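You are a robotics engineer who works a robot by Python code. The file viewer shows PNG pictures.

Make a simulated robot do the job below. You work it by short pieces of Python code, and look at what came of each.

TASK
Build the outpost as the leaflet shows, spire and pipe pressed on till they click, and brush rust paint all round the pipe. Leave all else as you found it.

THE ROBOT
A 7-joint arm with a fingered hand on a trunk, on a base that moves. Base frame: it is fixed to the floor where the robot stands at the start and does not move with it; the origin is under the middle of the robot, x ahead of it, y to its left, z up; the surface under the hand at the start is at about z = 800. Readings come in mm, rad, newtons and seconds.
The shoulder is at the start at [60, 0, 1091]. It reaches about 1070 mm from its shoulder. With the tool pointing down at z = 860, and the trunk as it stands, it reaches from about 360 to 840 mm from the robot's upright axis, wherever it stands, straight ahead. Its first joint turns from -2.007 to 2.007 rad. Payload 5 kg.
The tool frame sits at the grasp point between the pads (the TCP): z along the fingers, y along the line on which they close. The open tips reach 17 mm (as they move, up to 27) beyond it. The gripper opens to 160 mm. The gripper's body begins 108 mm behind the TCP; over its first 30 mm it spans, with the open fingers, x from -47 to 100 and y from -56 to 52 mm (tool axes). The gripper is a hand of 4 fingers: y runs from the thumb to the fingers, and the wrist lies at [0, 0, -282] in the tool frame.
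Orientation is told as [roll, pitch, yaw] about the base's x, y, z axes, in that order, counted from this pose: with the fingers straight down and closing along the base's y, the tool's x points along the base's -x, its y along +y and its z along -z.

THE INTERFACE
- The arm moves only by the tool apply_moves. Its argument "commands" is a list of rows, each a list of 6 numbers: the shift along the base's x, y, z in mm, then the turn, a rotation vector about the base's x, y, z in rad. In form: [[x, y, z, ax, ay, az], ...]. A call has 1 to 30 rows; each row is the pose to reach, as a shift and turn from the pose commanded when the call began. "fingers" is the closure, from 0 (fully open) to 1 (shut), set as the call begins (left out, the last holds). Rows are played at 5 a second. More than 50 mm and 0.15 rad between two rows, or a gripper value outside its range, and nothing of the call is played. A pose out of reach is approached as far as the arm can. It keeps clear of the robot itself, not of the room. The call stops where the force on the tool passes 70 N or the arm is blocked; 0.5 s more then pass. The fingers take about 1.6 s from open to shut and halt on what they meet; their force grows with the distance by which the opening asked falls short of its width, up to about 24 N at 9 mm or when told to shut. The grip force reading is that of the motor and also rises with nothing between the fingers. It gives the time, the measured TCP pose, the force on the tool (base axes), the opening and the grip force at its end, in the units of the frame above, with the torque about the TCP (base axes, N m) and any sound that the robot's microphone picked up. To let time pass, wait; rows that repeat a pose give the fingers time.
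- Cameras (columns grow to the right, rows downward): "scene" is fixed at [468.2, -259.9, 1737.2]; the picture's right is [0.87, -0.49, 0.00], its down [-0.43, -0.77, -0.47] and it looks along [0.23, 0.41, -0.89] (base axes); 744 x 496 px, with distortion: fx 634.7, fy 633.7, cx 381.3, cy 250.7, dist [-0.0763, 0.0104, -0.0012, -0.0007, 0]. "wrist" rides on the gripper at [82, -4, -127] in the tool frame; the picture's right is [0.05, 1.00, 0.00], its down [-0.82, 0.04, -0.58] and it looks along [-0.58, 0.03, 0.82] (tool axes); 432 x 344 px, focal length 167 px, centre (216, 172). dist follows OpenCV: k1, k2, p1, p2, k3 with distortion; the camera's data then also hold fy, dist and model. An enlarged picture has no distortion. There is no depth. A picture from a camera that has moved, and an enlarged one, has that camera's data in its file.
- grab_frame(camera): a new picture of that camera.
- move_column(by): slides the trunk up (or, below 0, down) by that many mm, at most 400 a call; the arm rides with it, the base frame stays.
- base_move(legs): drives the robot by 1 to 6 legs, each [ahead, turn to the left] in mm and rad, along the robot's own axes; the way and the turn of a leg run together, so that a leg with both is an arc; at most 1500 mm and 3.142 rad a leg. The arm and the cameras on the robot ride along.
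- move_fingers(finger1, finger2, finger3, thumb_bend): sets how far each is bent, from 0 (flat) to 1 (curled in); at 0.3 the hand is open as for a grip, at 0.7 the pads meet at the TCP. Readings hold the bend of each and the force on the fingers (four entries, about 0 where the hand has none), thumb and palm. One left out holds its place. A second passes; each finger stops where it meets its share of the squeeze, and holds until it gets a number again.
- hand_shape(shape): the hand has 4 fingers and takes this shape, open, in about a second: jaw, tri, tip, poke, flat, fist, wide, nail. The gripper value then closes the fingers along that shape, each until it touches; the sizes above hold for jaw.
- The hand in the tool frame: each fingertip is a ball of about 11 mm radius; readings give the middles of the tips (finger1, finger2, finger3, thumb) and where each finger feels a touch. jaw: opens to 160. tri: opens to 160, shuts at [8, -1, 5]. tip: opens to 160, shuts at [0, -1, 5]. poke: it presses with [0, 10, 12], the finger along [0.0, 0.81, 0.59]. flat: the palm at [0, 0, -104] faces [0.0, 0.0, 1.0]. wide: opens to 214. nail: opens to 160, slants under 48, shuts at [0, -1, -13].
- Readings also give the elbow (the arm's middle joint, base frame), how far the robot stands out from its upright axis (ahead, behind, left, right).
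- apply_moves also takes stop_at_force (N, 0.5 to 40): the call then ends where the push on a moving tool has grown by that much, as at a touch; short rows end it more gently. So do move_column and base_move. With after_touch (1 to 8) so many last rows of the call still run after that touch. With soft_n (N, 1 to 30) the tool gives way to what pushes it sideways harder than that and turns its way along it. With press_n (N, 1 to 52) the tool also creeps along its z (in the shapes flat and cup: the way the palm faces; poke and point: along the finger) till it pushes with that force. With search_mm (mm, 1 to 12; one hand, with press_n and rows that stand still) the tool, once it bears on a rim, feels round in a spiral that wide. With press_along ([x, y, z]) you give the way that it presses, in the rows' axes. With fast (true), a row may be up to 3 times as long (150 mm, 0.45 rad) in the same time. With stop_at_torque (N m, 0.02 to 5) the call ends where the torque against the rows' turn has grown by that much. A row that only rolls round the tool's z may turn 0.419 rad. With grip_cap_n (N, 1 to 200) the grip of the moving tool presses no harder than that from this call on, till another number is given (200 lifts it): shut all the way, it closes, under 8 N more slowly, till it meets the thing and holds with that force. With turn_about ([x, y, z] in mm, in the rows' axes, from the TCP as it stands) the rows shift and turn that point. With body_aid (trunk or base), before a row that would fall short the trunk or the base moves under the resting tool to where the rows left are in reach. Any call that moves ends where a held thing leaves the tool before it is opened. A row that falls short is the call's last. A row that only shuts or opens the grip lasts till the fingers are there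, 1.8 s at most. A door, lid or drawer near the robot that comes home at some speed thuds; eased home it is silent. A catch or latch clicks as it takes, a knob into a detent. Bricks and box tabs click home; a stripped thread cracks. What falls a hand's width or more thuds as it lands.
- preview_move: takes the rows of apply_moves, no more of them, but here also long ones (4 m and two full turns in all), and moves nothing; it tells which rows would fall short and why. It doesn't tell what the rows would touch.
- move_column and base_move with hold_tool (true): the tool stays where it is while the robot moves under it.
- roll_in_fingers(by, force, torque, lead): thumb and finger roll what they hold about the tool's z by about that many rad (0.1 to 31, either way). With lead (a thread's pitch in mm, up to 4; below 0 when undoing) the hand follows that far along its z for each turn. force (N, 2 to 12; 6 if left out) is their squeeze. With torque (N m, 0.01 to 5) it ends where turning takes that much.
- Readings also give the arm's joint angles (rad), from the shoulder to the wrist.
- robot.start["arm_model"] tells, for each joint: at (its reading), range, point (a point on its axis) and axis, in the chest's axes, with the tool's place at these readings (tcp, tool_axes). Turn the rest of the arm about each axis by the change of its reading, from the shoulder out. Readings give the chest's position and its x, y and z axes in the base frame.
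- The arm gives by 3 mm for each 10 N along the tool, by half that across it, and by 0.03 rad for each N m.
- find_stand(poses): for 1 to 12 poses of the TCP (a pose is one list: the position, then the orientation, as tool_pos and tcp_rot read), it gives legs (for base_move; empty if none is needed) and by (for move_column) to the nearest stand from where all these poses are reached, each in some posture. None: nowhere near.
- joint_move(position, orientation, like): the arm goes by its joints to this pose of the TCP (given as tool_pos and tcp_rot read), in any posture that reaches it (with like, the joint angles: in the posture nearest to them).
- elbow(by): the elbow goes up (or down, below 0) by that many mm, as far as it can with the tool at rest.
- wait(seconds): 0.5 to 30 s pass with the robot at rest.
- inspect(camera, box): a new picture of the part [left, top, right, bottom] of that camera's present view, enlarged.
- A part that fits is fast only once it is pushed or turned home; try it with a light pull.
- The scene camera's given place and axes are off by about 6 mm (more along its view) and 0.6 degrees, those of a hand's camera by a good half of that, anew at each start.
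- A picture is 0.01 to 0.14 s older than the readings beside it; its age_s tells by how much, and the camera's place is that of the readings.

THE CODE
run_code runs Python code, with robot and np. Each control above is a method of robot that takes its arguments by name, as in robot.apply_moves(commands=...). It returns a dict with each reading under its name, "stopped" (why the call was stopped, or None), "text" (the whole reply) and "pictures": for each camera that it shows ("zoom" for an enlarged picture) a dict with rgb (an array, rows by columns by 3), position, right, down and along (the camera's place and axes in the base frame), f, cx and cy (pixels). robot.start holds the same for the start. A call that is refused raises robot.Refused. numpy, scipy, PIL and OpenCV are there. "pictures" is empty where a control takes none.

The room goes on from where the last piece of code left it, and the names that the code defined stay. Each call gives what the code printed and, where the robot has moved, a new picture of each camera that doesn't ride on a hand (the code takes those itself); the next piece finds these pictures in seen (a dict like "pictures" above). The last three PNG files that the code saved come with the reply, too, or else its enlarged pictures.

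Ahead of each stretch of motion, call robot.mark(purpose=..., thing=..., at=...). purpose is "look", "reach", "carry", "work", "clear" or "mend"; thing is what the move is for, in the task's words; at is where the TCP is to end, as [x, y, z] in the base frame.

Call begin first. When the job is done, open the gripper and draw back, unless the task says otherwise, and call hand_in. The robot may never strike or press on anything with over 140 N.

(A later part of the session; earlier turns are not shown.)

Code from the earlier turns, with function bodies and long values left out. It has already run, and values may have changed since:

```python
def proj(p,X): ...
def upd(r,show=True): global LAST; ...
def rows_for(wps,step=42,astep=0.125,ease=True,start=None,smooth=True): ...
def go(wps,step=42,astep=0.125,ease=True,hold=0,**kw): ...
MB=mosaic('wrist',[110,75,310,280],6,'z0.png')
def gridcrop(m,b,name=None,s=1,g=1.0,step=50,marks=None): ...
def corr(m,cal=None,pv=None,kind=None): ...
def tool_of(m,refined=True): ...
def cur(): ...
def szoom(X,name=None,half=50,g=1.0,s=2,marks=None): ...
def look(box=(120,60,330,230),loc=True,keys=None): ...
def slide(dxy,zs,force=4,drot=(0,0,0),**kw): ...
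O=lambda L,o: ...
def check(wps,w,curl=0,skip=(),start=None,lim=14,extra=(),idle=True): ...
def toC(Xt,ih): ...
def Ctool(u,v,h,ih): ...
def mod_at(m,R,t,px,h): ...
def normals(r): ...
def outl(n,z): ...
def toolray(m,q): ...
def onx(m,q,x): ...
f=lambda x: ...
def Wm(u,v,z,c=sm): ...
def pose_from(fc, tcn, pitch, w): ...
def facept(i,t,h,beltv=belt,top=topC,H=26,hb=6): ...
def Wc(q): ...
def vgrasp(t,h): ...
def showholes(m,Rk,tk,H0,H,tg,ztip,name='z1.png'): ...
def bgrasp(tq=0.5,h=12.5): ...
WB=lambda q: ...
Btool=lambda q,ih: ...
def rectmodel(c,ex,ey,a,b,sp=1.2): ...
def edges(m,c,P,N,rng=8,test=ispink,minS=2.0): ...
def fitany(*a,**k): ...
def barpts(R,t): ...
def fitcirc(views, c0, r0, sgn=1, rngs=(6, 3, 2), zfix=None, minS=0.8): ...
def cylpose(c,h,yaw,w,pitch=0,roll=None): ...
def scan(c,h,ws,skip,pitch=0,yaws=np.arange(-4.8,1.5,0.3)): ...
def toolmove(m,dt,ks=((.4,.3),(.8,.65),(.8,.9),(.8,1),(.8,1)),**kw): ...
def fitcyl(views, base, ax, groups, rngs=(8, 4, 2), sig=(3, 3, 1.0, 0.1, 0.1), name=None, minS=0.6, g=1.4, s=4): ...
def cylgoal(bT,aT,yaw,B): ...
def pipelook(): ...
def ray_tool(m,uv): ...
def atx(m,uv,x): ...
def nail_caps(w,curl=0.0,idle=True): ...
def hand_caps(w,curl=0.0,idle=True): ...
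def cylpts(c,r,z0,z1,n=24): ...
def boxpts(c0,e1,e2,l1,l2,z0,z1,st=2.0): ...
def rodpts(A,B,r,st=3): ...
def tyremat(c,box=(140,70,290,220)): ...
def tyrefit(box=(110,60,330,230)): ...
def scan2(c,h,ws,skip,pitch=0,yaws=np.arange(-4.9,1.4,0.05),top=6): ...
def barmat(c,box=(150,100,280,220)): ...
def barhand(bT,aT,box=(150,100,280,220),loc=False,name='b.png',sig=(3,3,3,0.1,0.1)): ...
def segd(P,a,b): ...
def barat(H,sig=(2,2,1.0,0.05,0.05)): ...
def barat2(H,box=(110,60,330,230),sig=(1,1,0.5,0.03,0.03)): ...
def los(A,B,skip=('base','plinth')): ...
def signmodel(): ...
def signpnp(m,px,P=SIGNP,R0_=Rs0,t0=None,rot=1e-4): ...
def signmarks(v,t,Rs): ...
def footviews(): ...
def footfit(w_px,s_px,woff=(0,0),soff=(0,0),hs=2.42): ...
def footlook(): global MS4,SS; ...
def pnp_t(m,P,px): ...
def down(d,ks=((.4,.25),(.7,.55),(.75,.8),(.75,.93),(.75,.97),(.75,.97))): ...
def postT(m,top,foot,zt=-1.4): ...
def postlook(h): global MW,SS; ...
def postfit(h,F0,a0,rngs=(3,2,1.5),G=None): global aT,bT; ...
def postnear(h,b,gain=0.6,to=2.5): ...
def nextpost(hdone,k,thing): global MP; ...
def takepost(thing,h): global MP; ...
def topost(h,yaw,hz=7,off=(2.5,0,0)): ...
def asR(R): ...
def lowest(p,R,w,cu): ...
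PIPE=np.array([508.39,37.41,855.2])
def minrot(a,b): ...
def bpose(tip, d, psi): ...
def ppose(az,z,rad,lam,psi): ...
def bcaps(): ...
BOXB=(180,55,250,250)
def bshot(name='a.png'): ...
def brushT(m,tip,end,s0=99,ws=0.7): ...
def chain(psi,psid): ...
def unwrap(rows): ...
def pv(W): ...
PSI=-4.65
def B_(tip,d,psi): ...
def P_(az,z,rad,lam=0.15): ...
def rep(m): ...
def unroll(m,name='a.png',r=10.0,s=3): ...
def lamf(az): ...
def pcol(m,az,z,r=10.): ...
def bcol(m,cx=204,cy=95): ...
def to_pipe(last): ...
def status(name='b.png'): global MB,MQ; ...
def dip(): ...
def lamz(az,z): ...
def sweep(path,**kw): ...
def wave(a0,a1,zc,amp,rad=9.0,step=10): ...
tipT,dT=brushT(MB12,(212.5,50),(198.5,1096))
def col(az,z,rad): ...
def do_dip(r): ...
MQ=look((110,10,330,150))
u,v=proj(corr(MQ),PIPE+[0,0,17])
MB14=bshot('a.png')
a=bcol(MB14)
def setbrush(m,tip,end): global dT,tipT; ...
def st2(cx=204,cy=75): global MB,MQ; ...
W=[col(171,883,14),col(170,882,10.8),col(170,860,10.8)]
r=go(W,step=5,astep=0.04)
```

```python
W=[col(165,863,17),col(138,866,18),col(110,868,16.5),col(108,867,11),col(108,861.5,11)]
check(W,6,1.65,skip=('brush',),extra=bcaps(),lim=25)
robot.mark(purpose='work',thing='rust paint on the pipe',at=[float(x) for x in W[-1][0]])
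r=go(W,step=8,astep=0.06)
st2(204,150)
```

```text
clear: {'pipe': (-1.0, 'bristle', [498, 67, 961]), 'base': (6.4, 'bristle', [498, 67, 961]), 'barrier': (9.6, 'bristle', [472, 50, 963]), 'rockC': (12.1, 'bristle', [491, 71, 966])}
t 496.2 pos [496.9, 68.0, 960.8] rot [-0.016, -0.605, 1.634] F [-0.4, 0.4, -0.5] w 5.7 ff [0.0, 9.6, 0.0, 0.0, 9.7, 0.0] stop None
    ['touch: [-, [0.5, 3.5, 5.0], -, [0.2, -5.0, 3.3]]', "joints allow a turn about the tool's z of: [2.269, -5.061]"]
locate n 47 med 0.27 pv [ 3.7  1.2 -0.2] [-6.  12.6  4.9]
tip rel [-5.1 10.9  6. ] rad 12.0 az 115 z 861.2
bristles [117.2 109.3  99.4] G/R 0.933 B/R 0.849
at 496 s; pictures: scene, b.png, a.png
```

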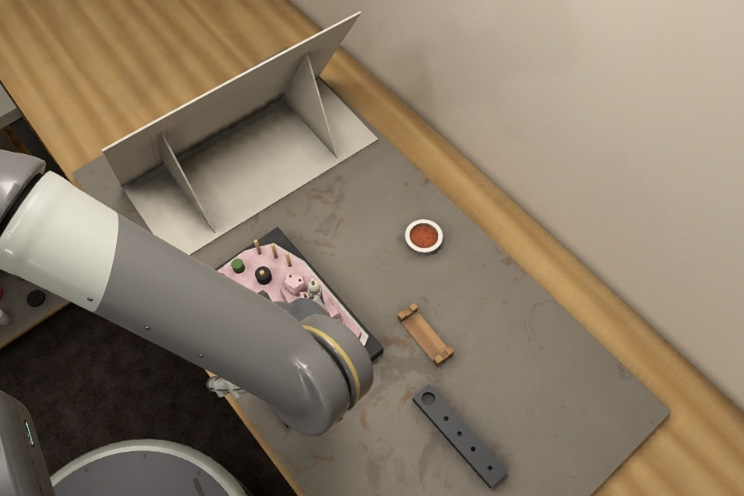

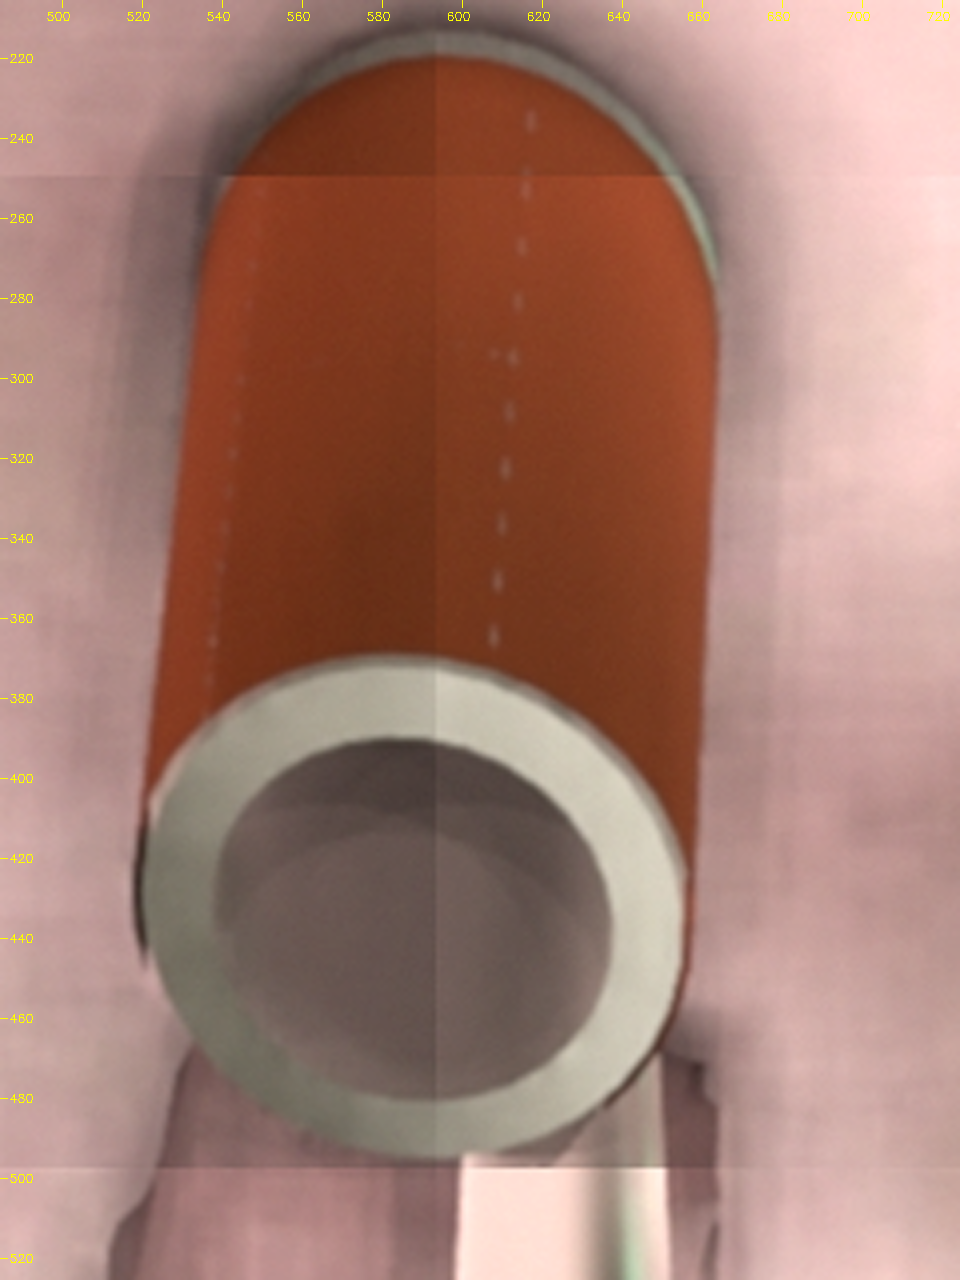

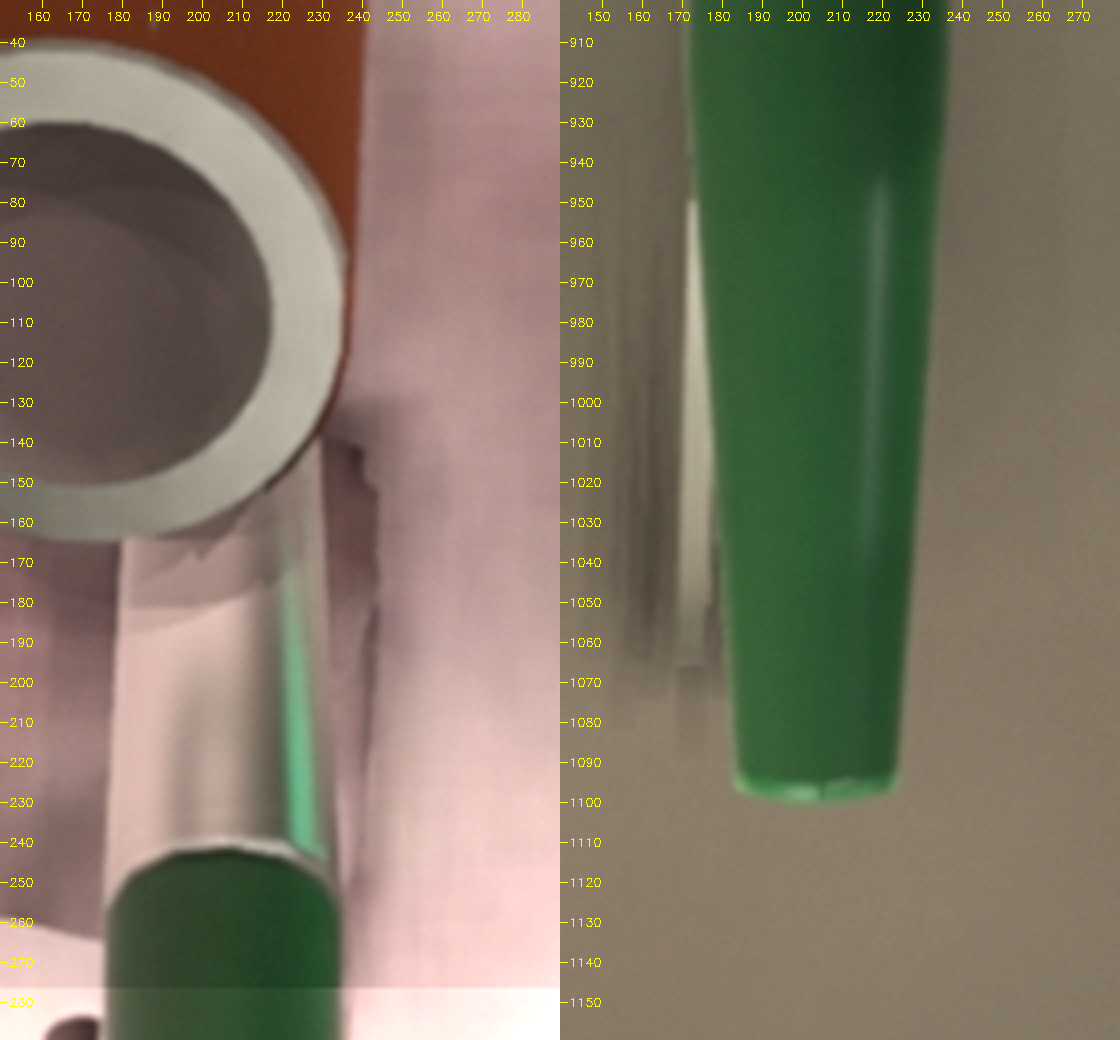

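```python
W=[col(104,862,8.5),col(104,870,8.5)]
robot.mark(purpose='work',thing='rust paint on the pipe',at=[float(x) for x in W[-1][0]])
r=go(W,step=3.5,astep=0.04)
st2(204,150)
```

```text
t 497.4 pos [502.5, 67.6, 967.1] rot [-0.002, -0.573, 1.624] F [-0.2, 0.5, -0.1] w 5.7 ff [0.1, 9.7, 0.0, 0.0, 9.8, 0.0] stop None
    ['touch: [-, [0.2, 3.7, 4.4], -, [-0.4, -5.6, 4.3]]', "joints allow a turn about the tool's z of: [2.269, -5.061]"]
locate n 54 med 0.43 pv [ 0.2 -0.5 -0. ] [ 7.6 -5.4  4. ]
tip rel [-1.1  6.8 13.3] rad 6.9 az 99 z 868.5
bristles [130.  117.2 107.8] G/R 0.902 B/R 0.829
at 497 s; pictures: scene, b.png, a.png
```

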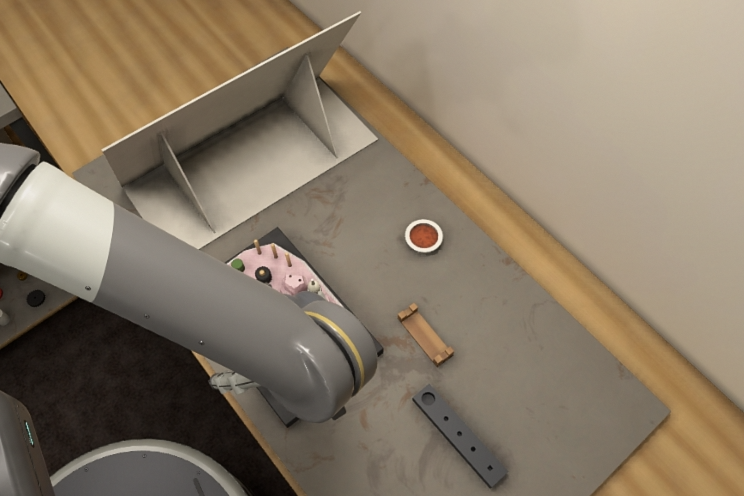

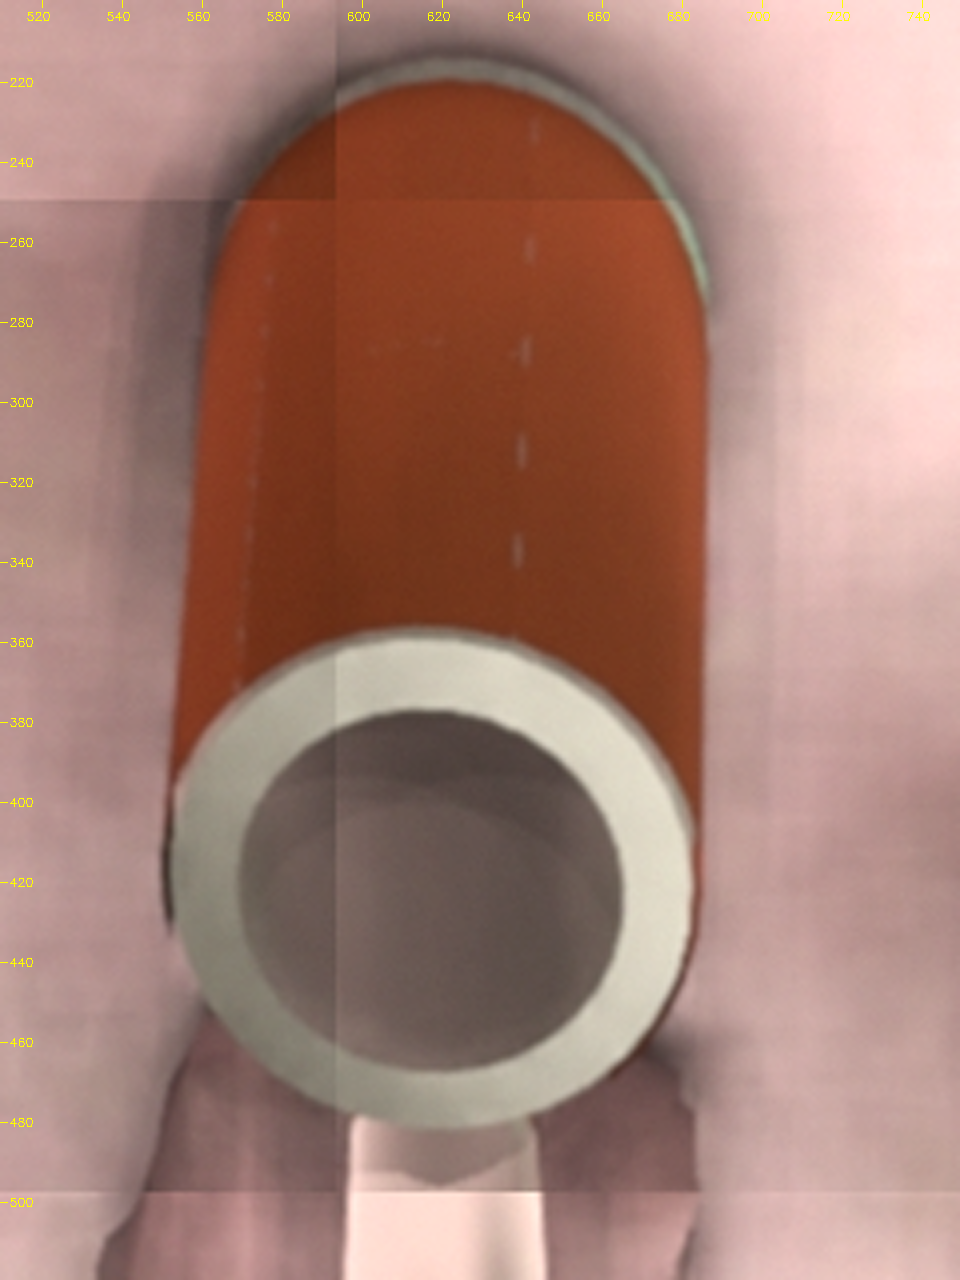

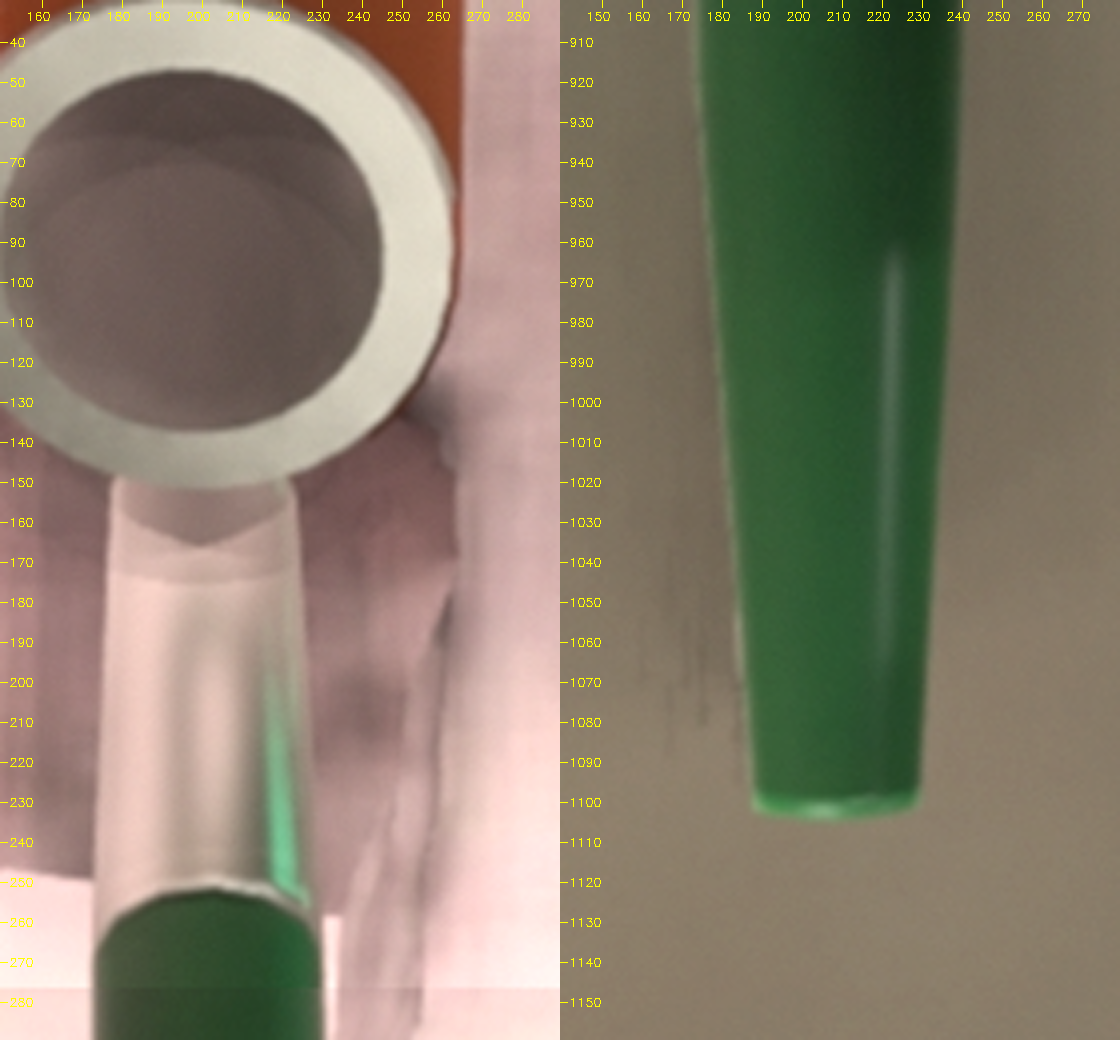

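```python
W=[col(106,864.5,9),col(106,864,9),col(107,887.5,9.3)]
robot.mark(purpose='work',thing='rust paint on the pipe',at=[float(x) for x in W[-1][0]])
rows=rows_for(W[:1],3.5,0.04,False); 
p0,r0=cur()
def R_(w): return [float(x) for x in np.r_[w[0]-p0,(w[1]*r0.inv()).as_rotvec()]]
rows=[R_(col(106,z,9.2)) for z in (866,863.5,863.5,867,872,877,881.5,885,887.5)]
r=upd(robot.apply_moves(commands=rows))
st2(204,110)
```

```text
t 499.5 pos [498.6, 71.1, 985.6] rot [-0.019, -0.568, 1.644] F [-0.5, -0.6, -0.6] w 5.7 ff [0.1, 9.8, 0.0, 0.1, 9.7, 0.0] stop None
    ['touch: [-, [0.3, 4.2, 4.2], -, [0.4, -4.9, 3.0]]', "joints allow a turn about the tool's z of: [2.269, -5.061]"]
locate n 104 med 0.23 pv [ 0.5 -0.8 -0.2] [-0.8  0.4  5. ]
tip rel [-1.6  9.5 32.7] rad 9.7 az 100 z 887.9
bristles [94.6 62.8 37.9] G/R 0.665 B/R 0.401
at 499 s; pictures: scene, b.png, a.png
```

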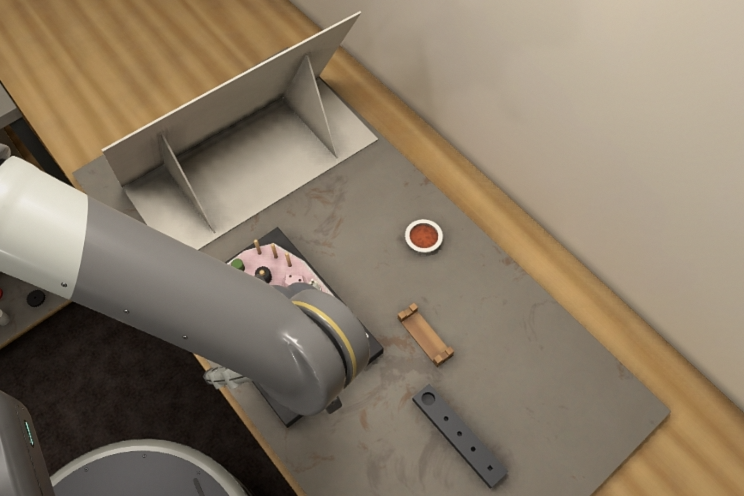

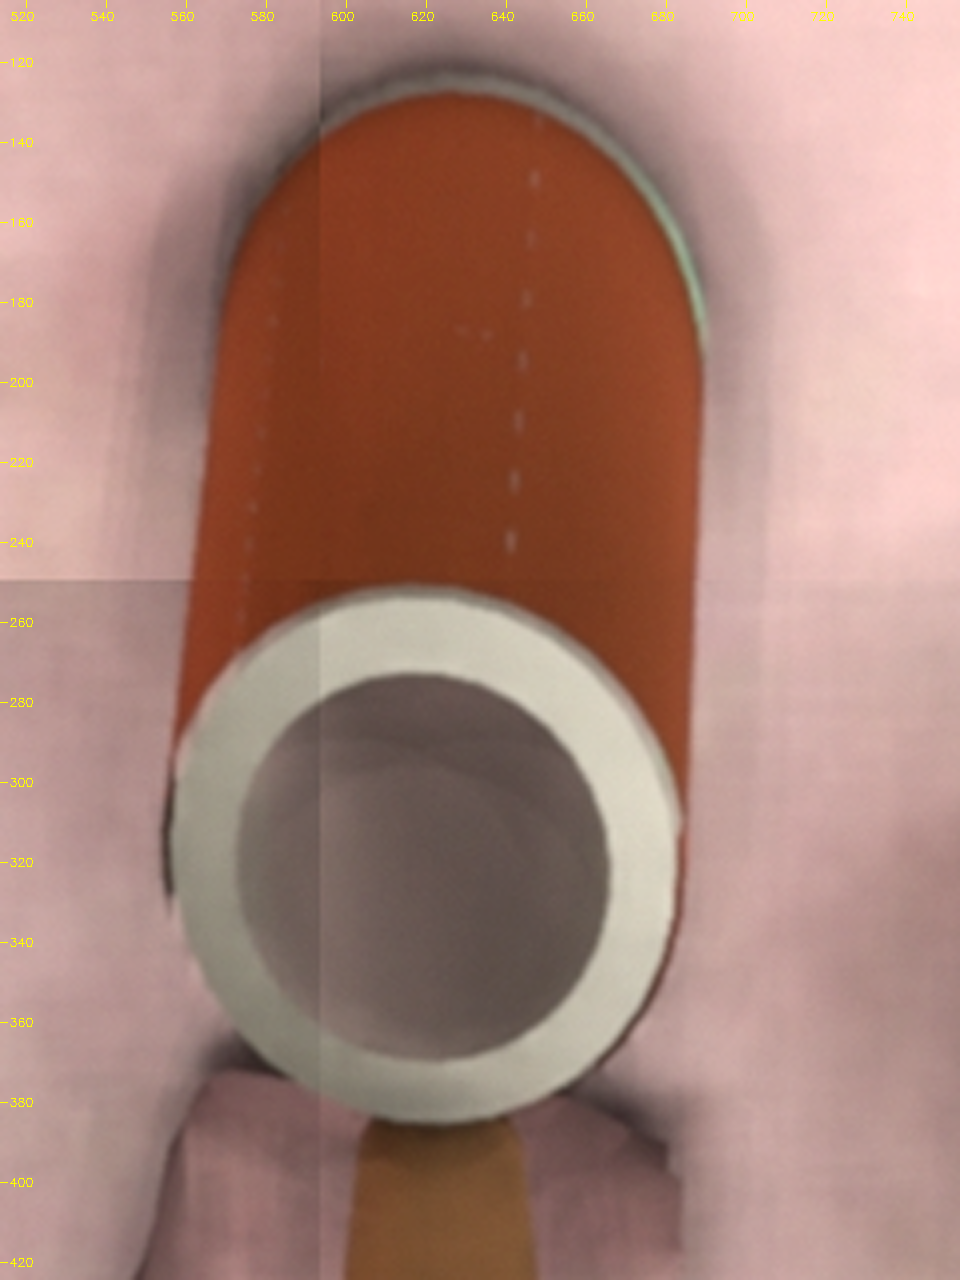

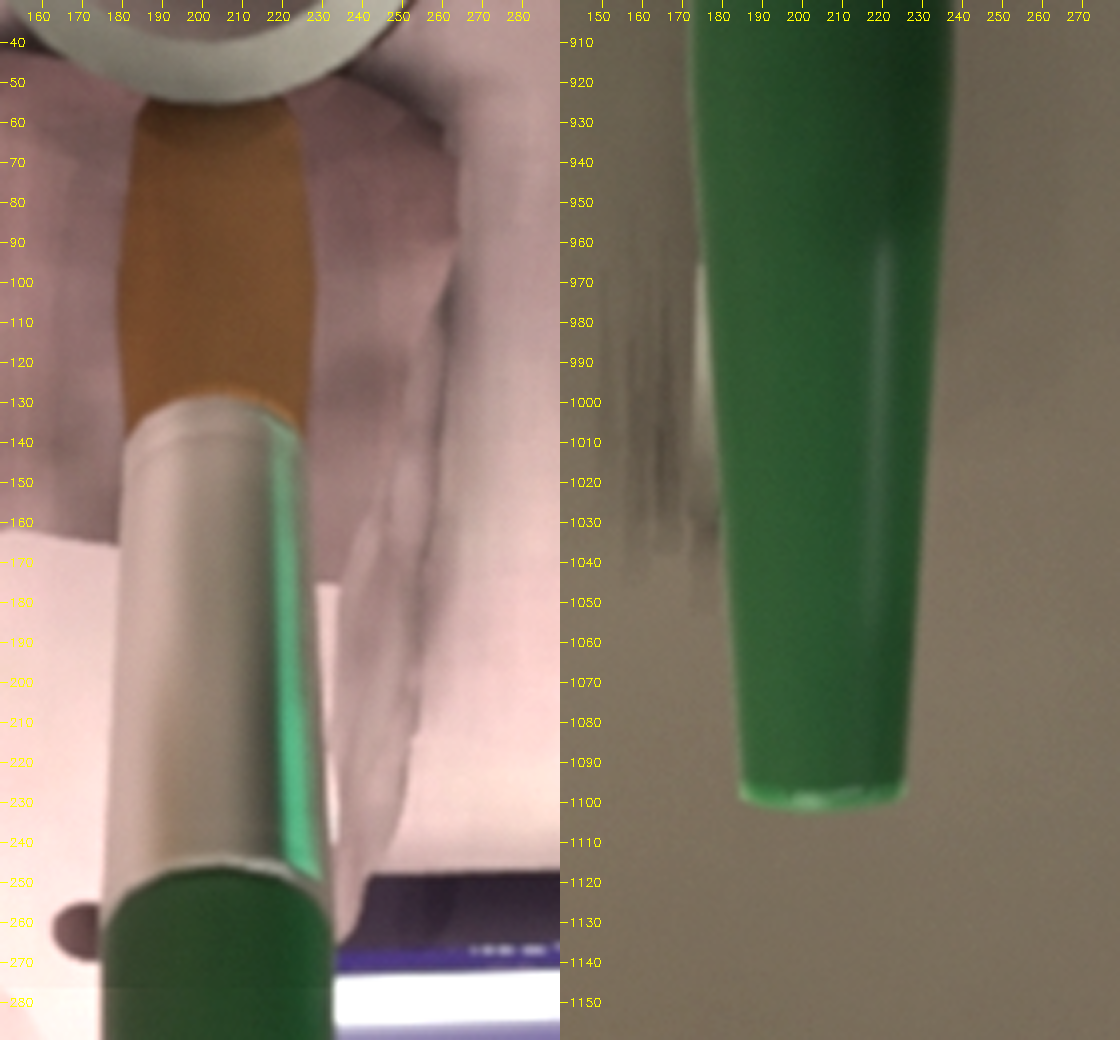

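```python
W=[P_(98,887,15,0.22),P_(75,887,16,0.2),P_(52,887,14.5,0.2),P_(48,886.5,10,0.2),P_(48,870,10,0.2)]
check(W,6,1.65,skip=('brush',),extra=bcaps(),lim=25)
robot.mark(purpose='work',thing='rust paint on the pipe',at=[float(x) for x in W[-1][0]])
r=go(W,step=6,astep=0.05)
st2(204,110)
```

```text
clear: {'pipe': (-1.9, 'bristle', [528, 57, 977]), 'tower': (13.4, 'thtip', [529, 62, 987]), 'base': (14.6, 'bristle', [528, 57, 970]), 'rockC': (19.8, 'bristle', [528, 57, 970]), 'sign': (21.0, 'ferrule', [528, 57, 970])}
t 502.0 pos [527.4, 59.8, 969.1] rot [0.232, -0.662, 1.476] F [-0.1, -1.2, -0.2] w 6.1 ff [0.0, 11.1, 0.0, 0.0, 11.1, 0.0] stop None
    ['touch: [-, [-0.1, 4.9, 4.7], -, [-1.0, -5.2, 4.2]]', "joints allow a turn about the tool's z of: [2.094, -6.283]"]
locate n 78 med 0.27 pv [1.5 0.3 0.4] [0.  0.3 2.7]
tip rel [ 6.6  8.2 15.6] rad 10.5 az 51 z 870.8
bristles [83.3 68.3 55.7] G/R 0.820 B/R 0.668
at 502 s; pictures: scene, b.png, a.png
```

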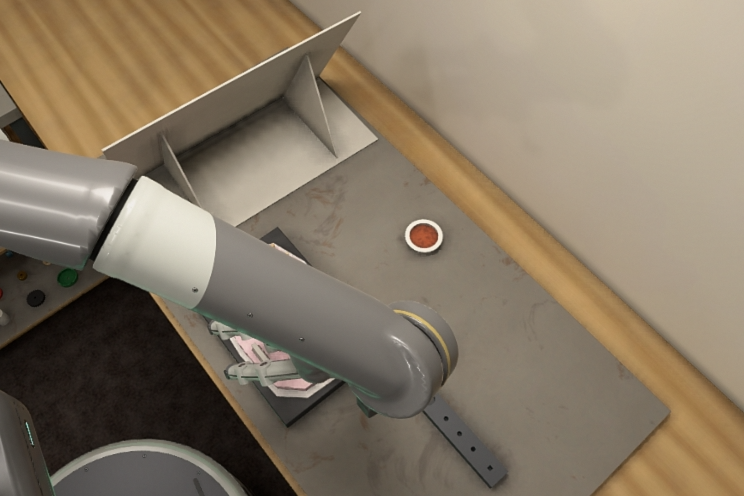

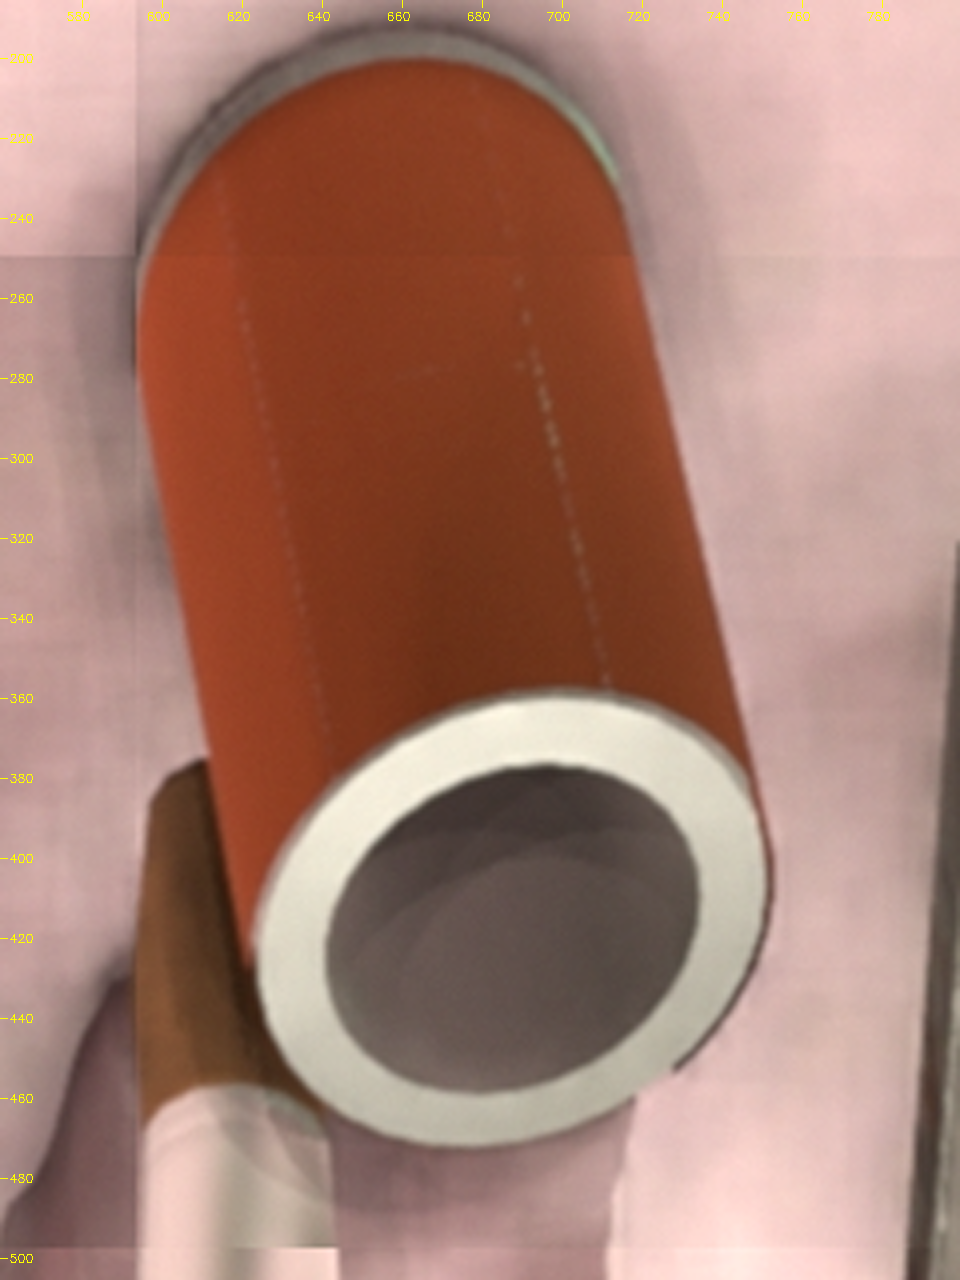

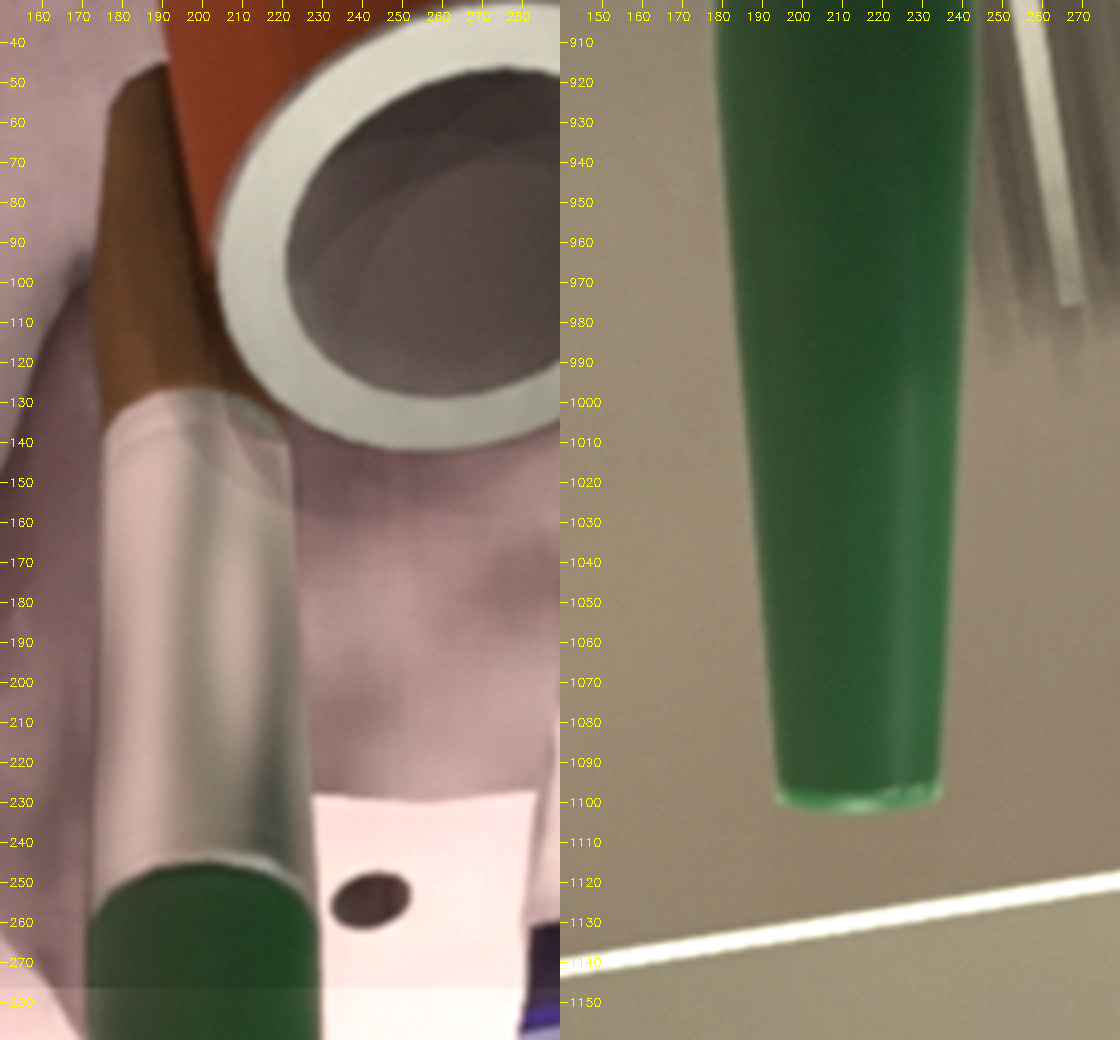

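```python
a=bcol(MB,184,100); print(a,a[1]/a[0],a[2]/a[0])
t3,d3=brushT(MB,(196.5,57.5),(214,1099)); o,d=ray_tool(MB,(196.5,57.5)); t3=t3-2.2*d/np.linalg.norm(d)
p,R=tool_of(MQ); d=p+R@t3-PIPE; print(d,np.linalg.norm(d[:2]),np.degrees(np.arctan2(d[1],d[0])),np.round(R@d3,3).tolist())
def rimview(m,name='a.png',s=7):
    c=corr(m); mk=[proj(c,PIPE+[11.5*np.cos(np.radians(a)),11.5*np.sin(np.radians(a)),33.6]) for a in (-42,18,78,138,198,258)]
    u,v=proj(c,PIPE+[0,0,33.8]); gridcrop(m,(u-85,v-80,u+85,v+80),name,s,1.3,20,marks=mk)
rimview(MQ)
```

```text
[75.2 48.4 30.4] 0.6428492300875153 0.4046748642960009
tip [70.09, -5.96, 74.76] dir [0.7098, -0.0544, 0.7023] res [-0.12, 0.14, 0.36] s 99.3
[ 7.7 10.3 15.3] 12.865998640627863 53.192969989304025 [-0.12, -0.123, -0.985]
at 502 s; pictures: a.png
```

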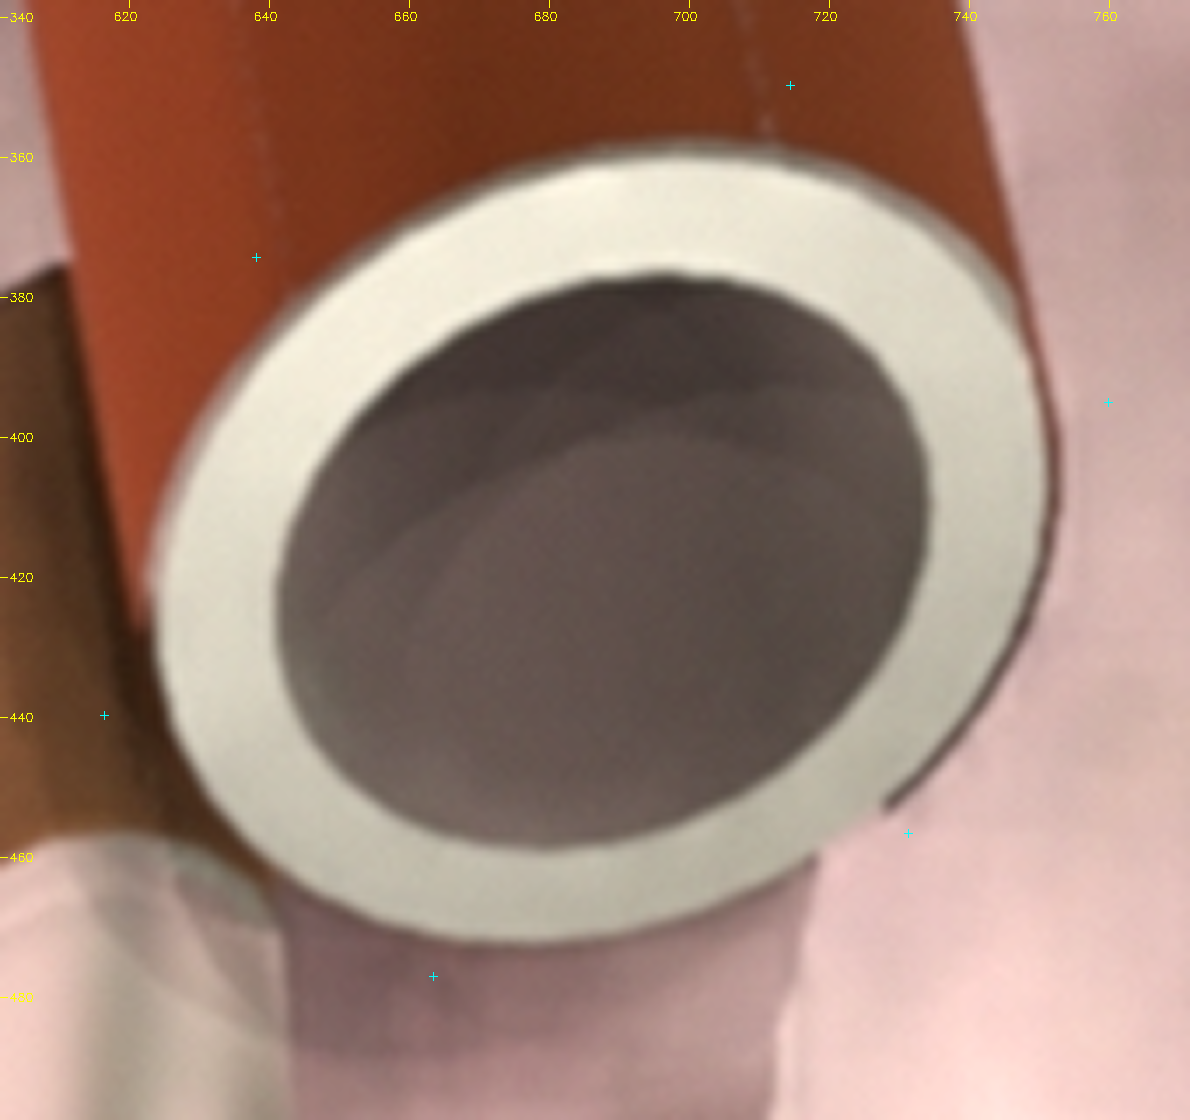

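```python
setbrush(MB,(196.5,57.5),(214,1099))
def strokes(path,lam=0.2):
    p0,r0=cur(); rows=[]
    for az,z,rad in path:
        p,r=P_(az,z,rad,lam); rows.append([float(x) for x in np.r_[p-p0,(r*r0.inv()).as_rotvec()]])
    robot.mark(purpose='work',thing='rust paint on the pipe',at=[float(x) for x in p])
    return upd(robot.apply_moves(commands=rows))
r=strokes([(50,869,10.8),(48,865,10.2),(48,862,10),(48,862,10),(48,866,9.8),(48,870,9.6),(48,874,9.4),(48,878,9.2),(48,882,9),(48,885,8.9),(48,887,8.8)])
st2(190,100); rimview(MQ,'c.png')
```

```text
tip [70.09, -5.96, 74.76] dir [0.7098, -0.0544, 0.7023] res [-0.12, 0.14, 0.36] s 99.3
t 504.5 pos [528.4, 57.1, 986.3] rot [0.248, -0.629, 1.458] F [-0.3, -0.1, 0.3] w 6.1 ff [0.0, 11.1, 0.1, 0.0, 11.2, 0.1] stop None
    ['touch: [-, [0.4, 5.6, 4.9], -, [-0.8, -4.7, 4.2]]', "joints allow a turn about the tool's z of: [2.094, -6.283]"]
locate n 89 med 0.25 pv [0.  0.6 0.8] [-0.9  1.2  5.7]
tip rel [ 7.   6.  31.7] rad 9.2 az 41 z 886.9
bristles [118.3  92.4  57.7] G/R 0.781 B/R 0.488
at 505 s; pictures: scene, b.png, a.png, c.png
```

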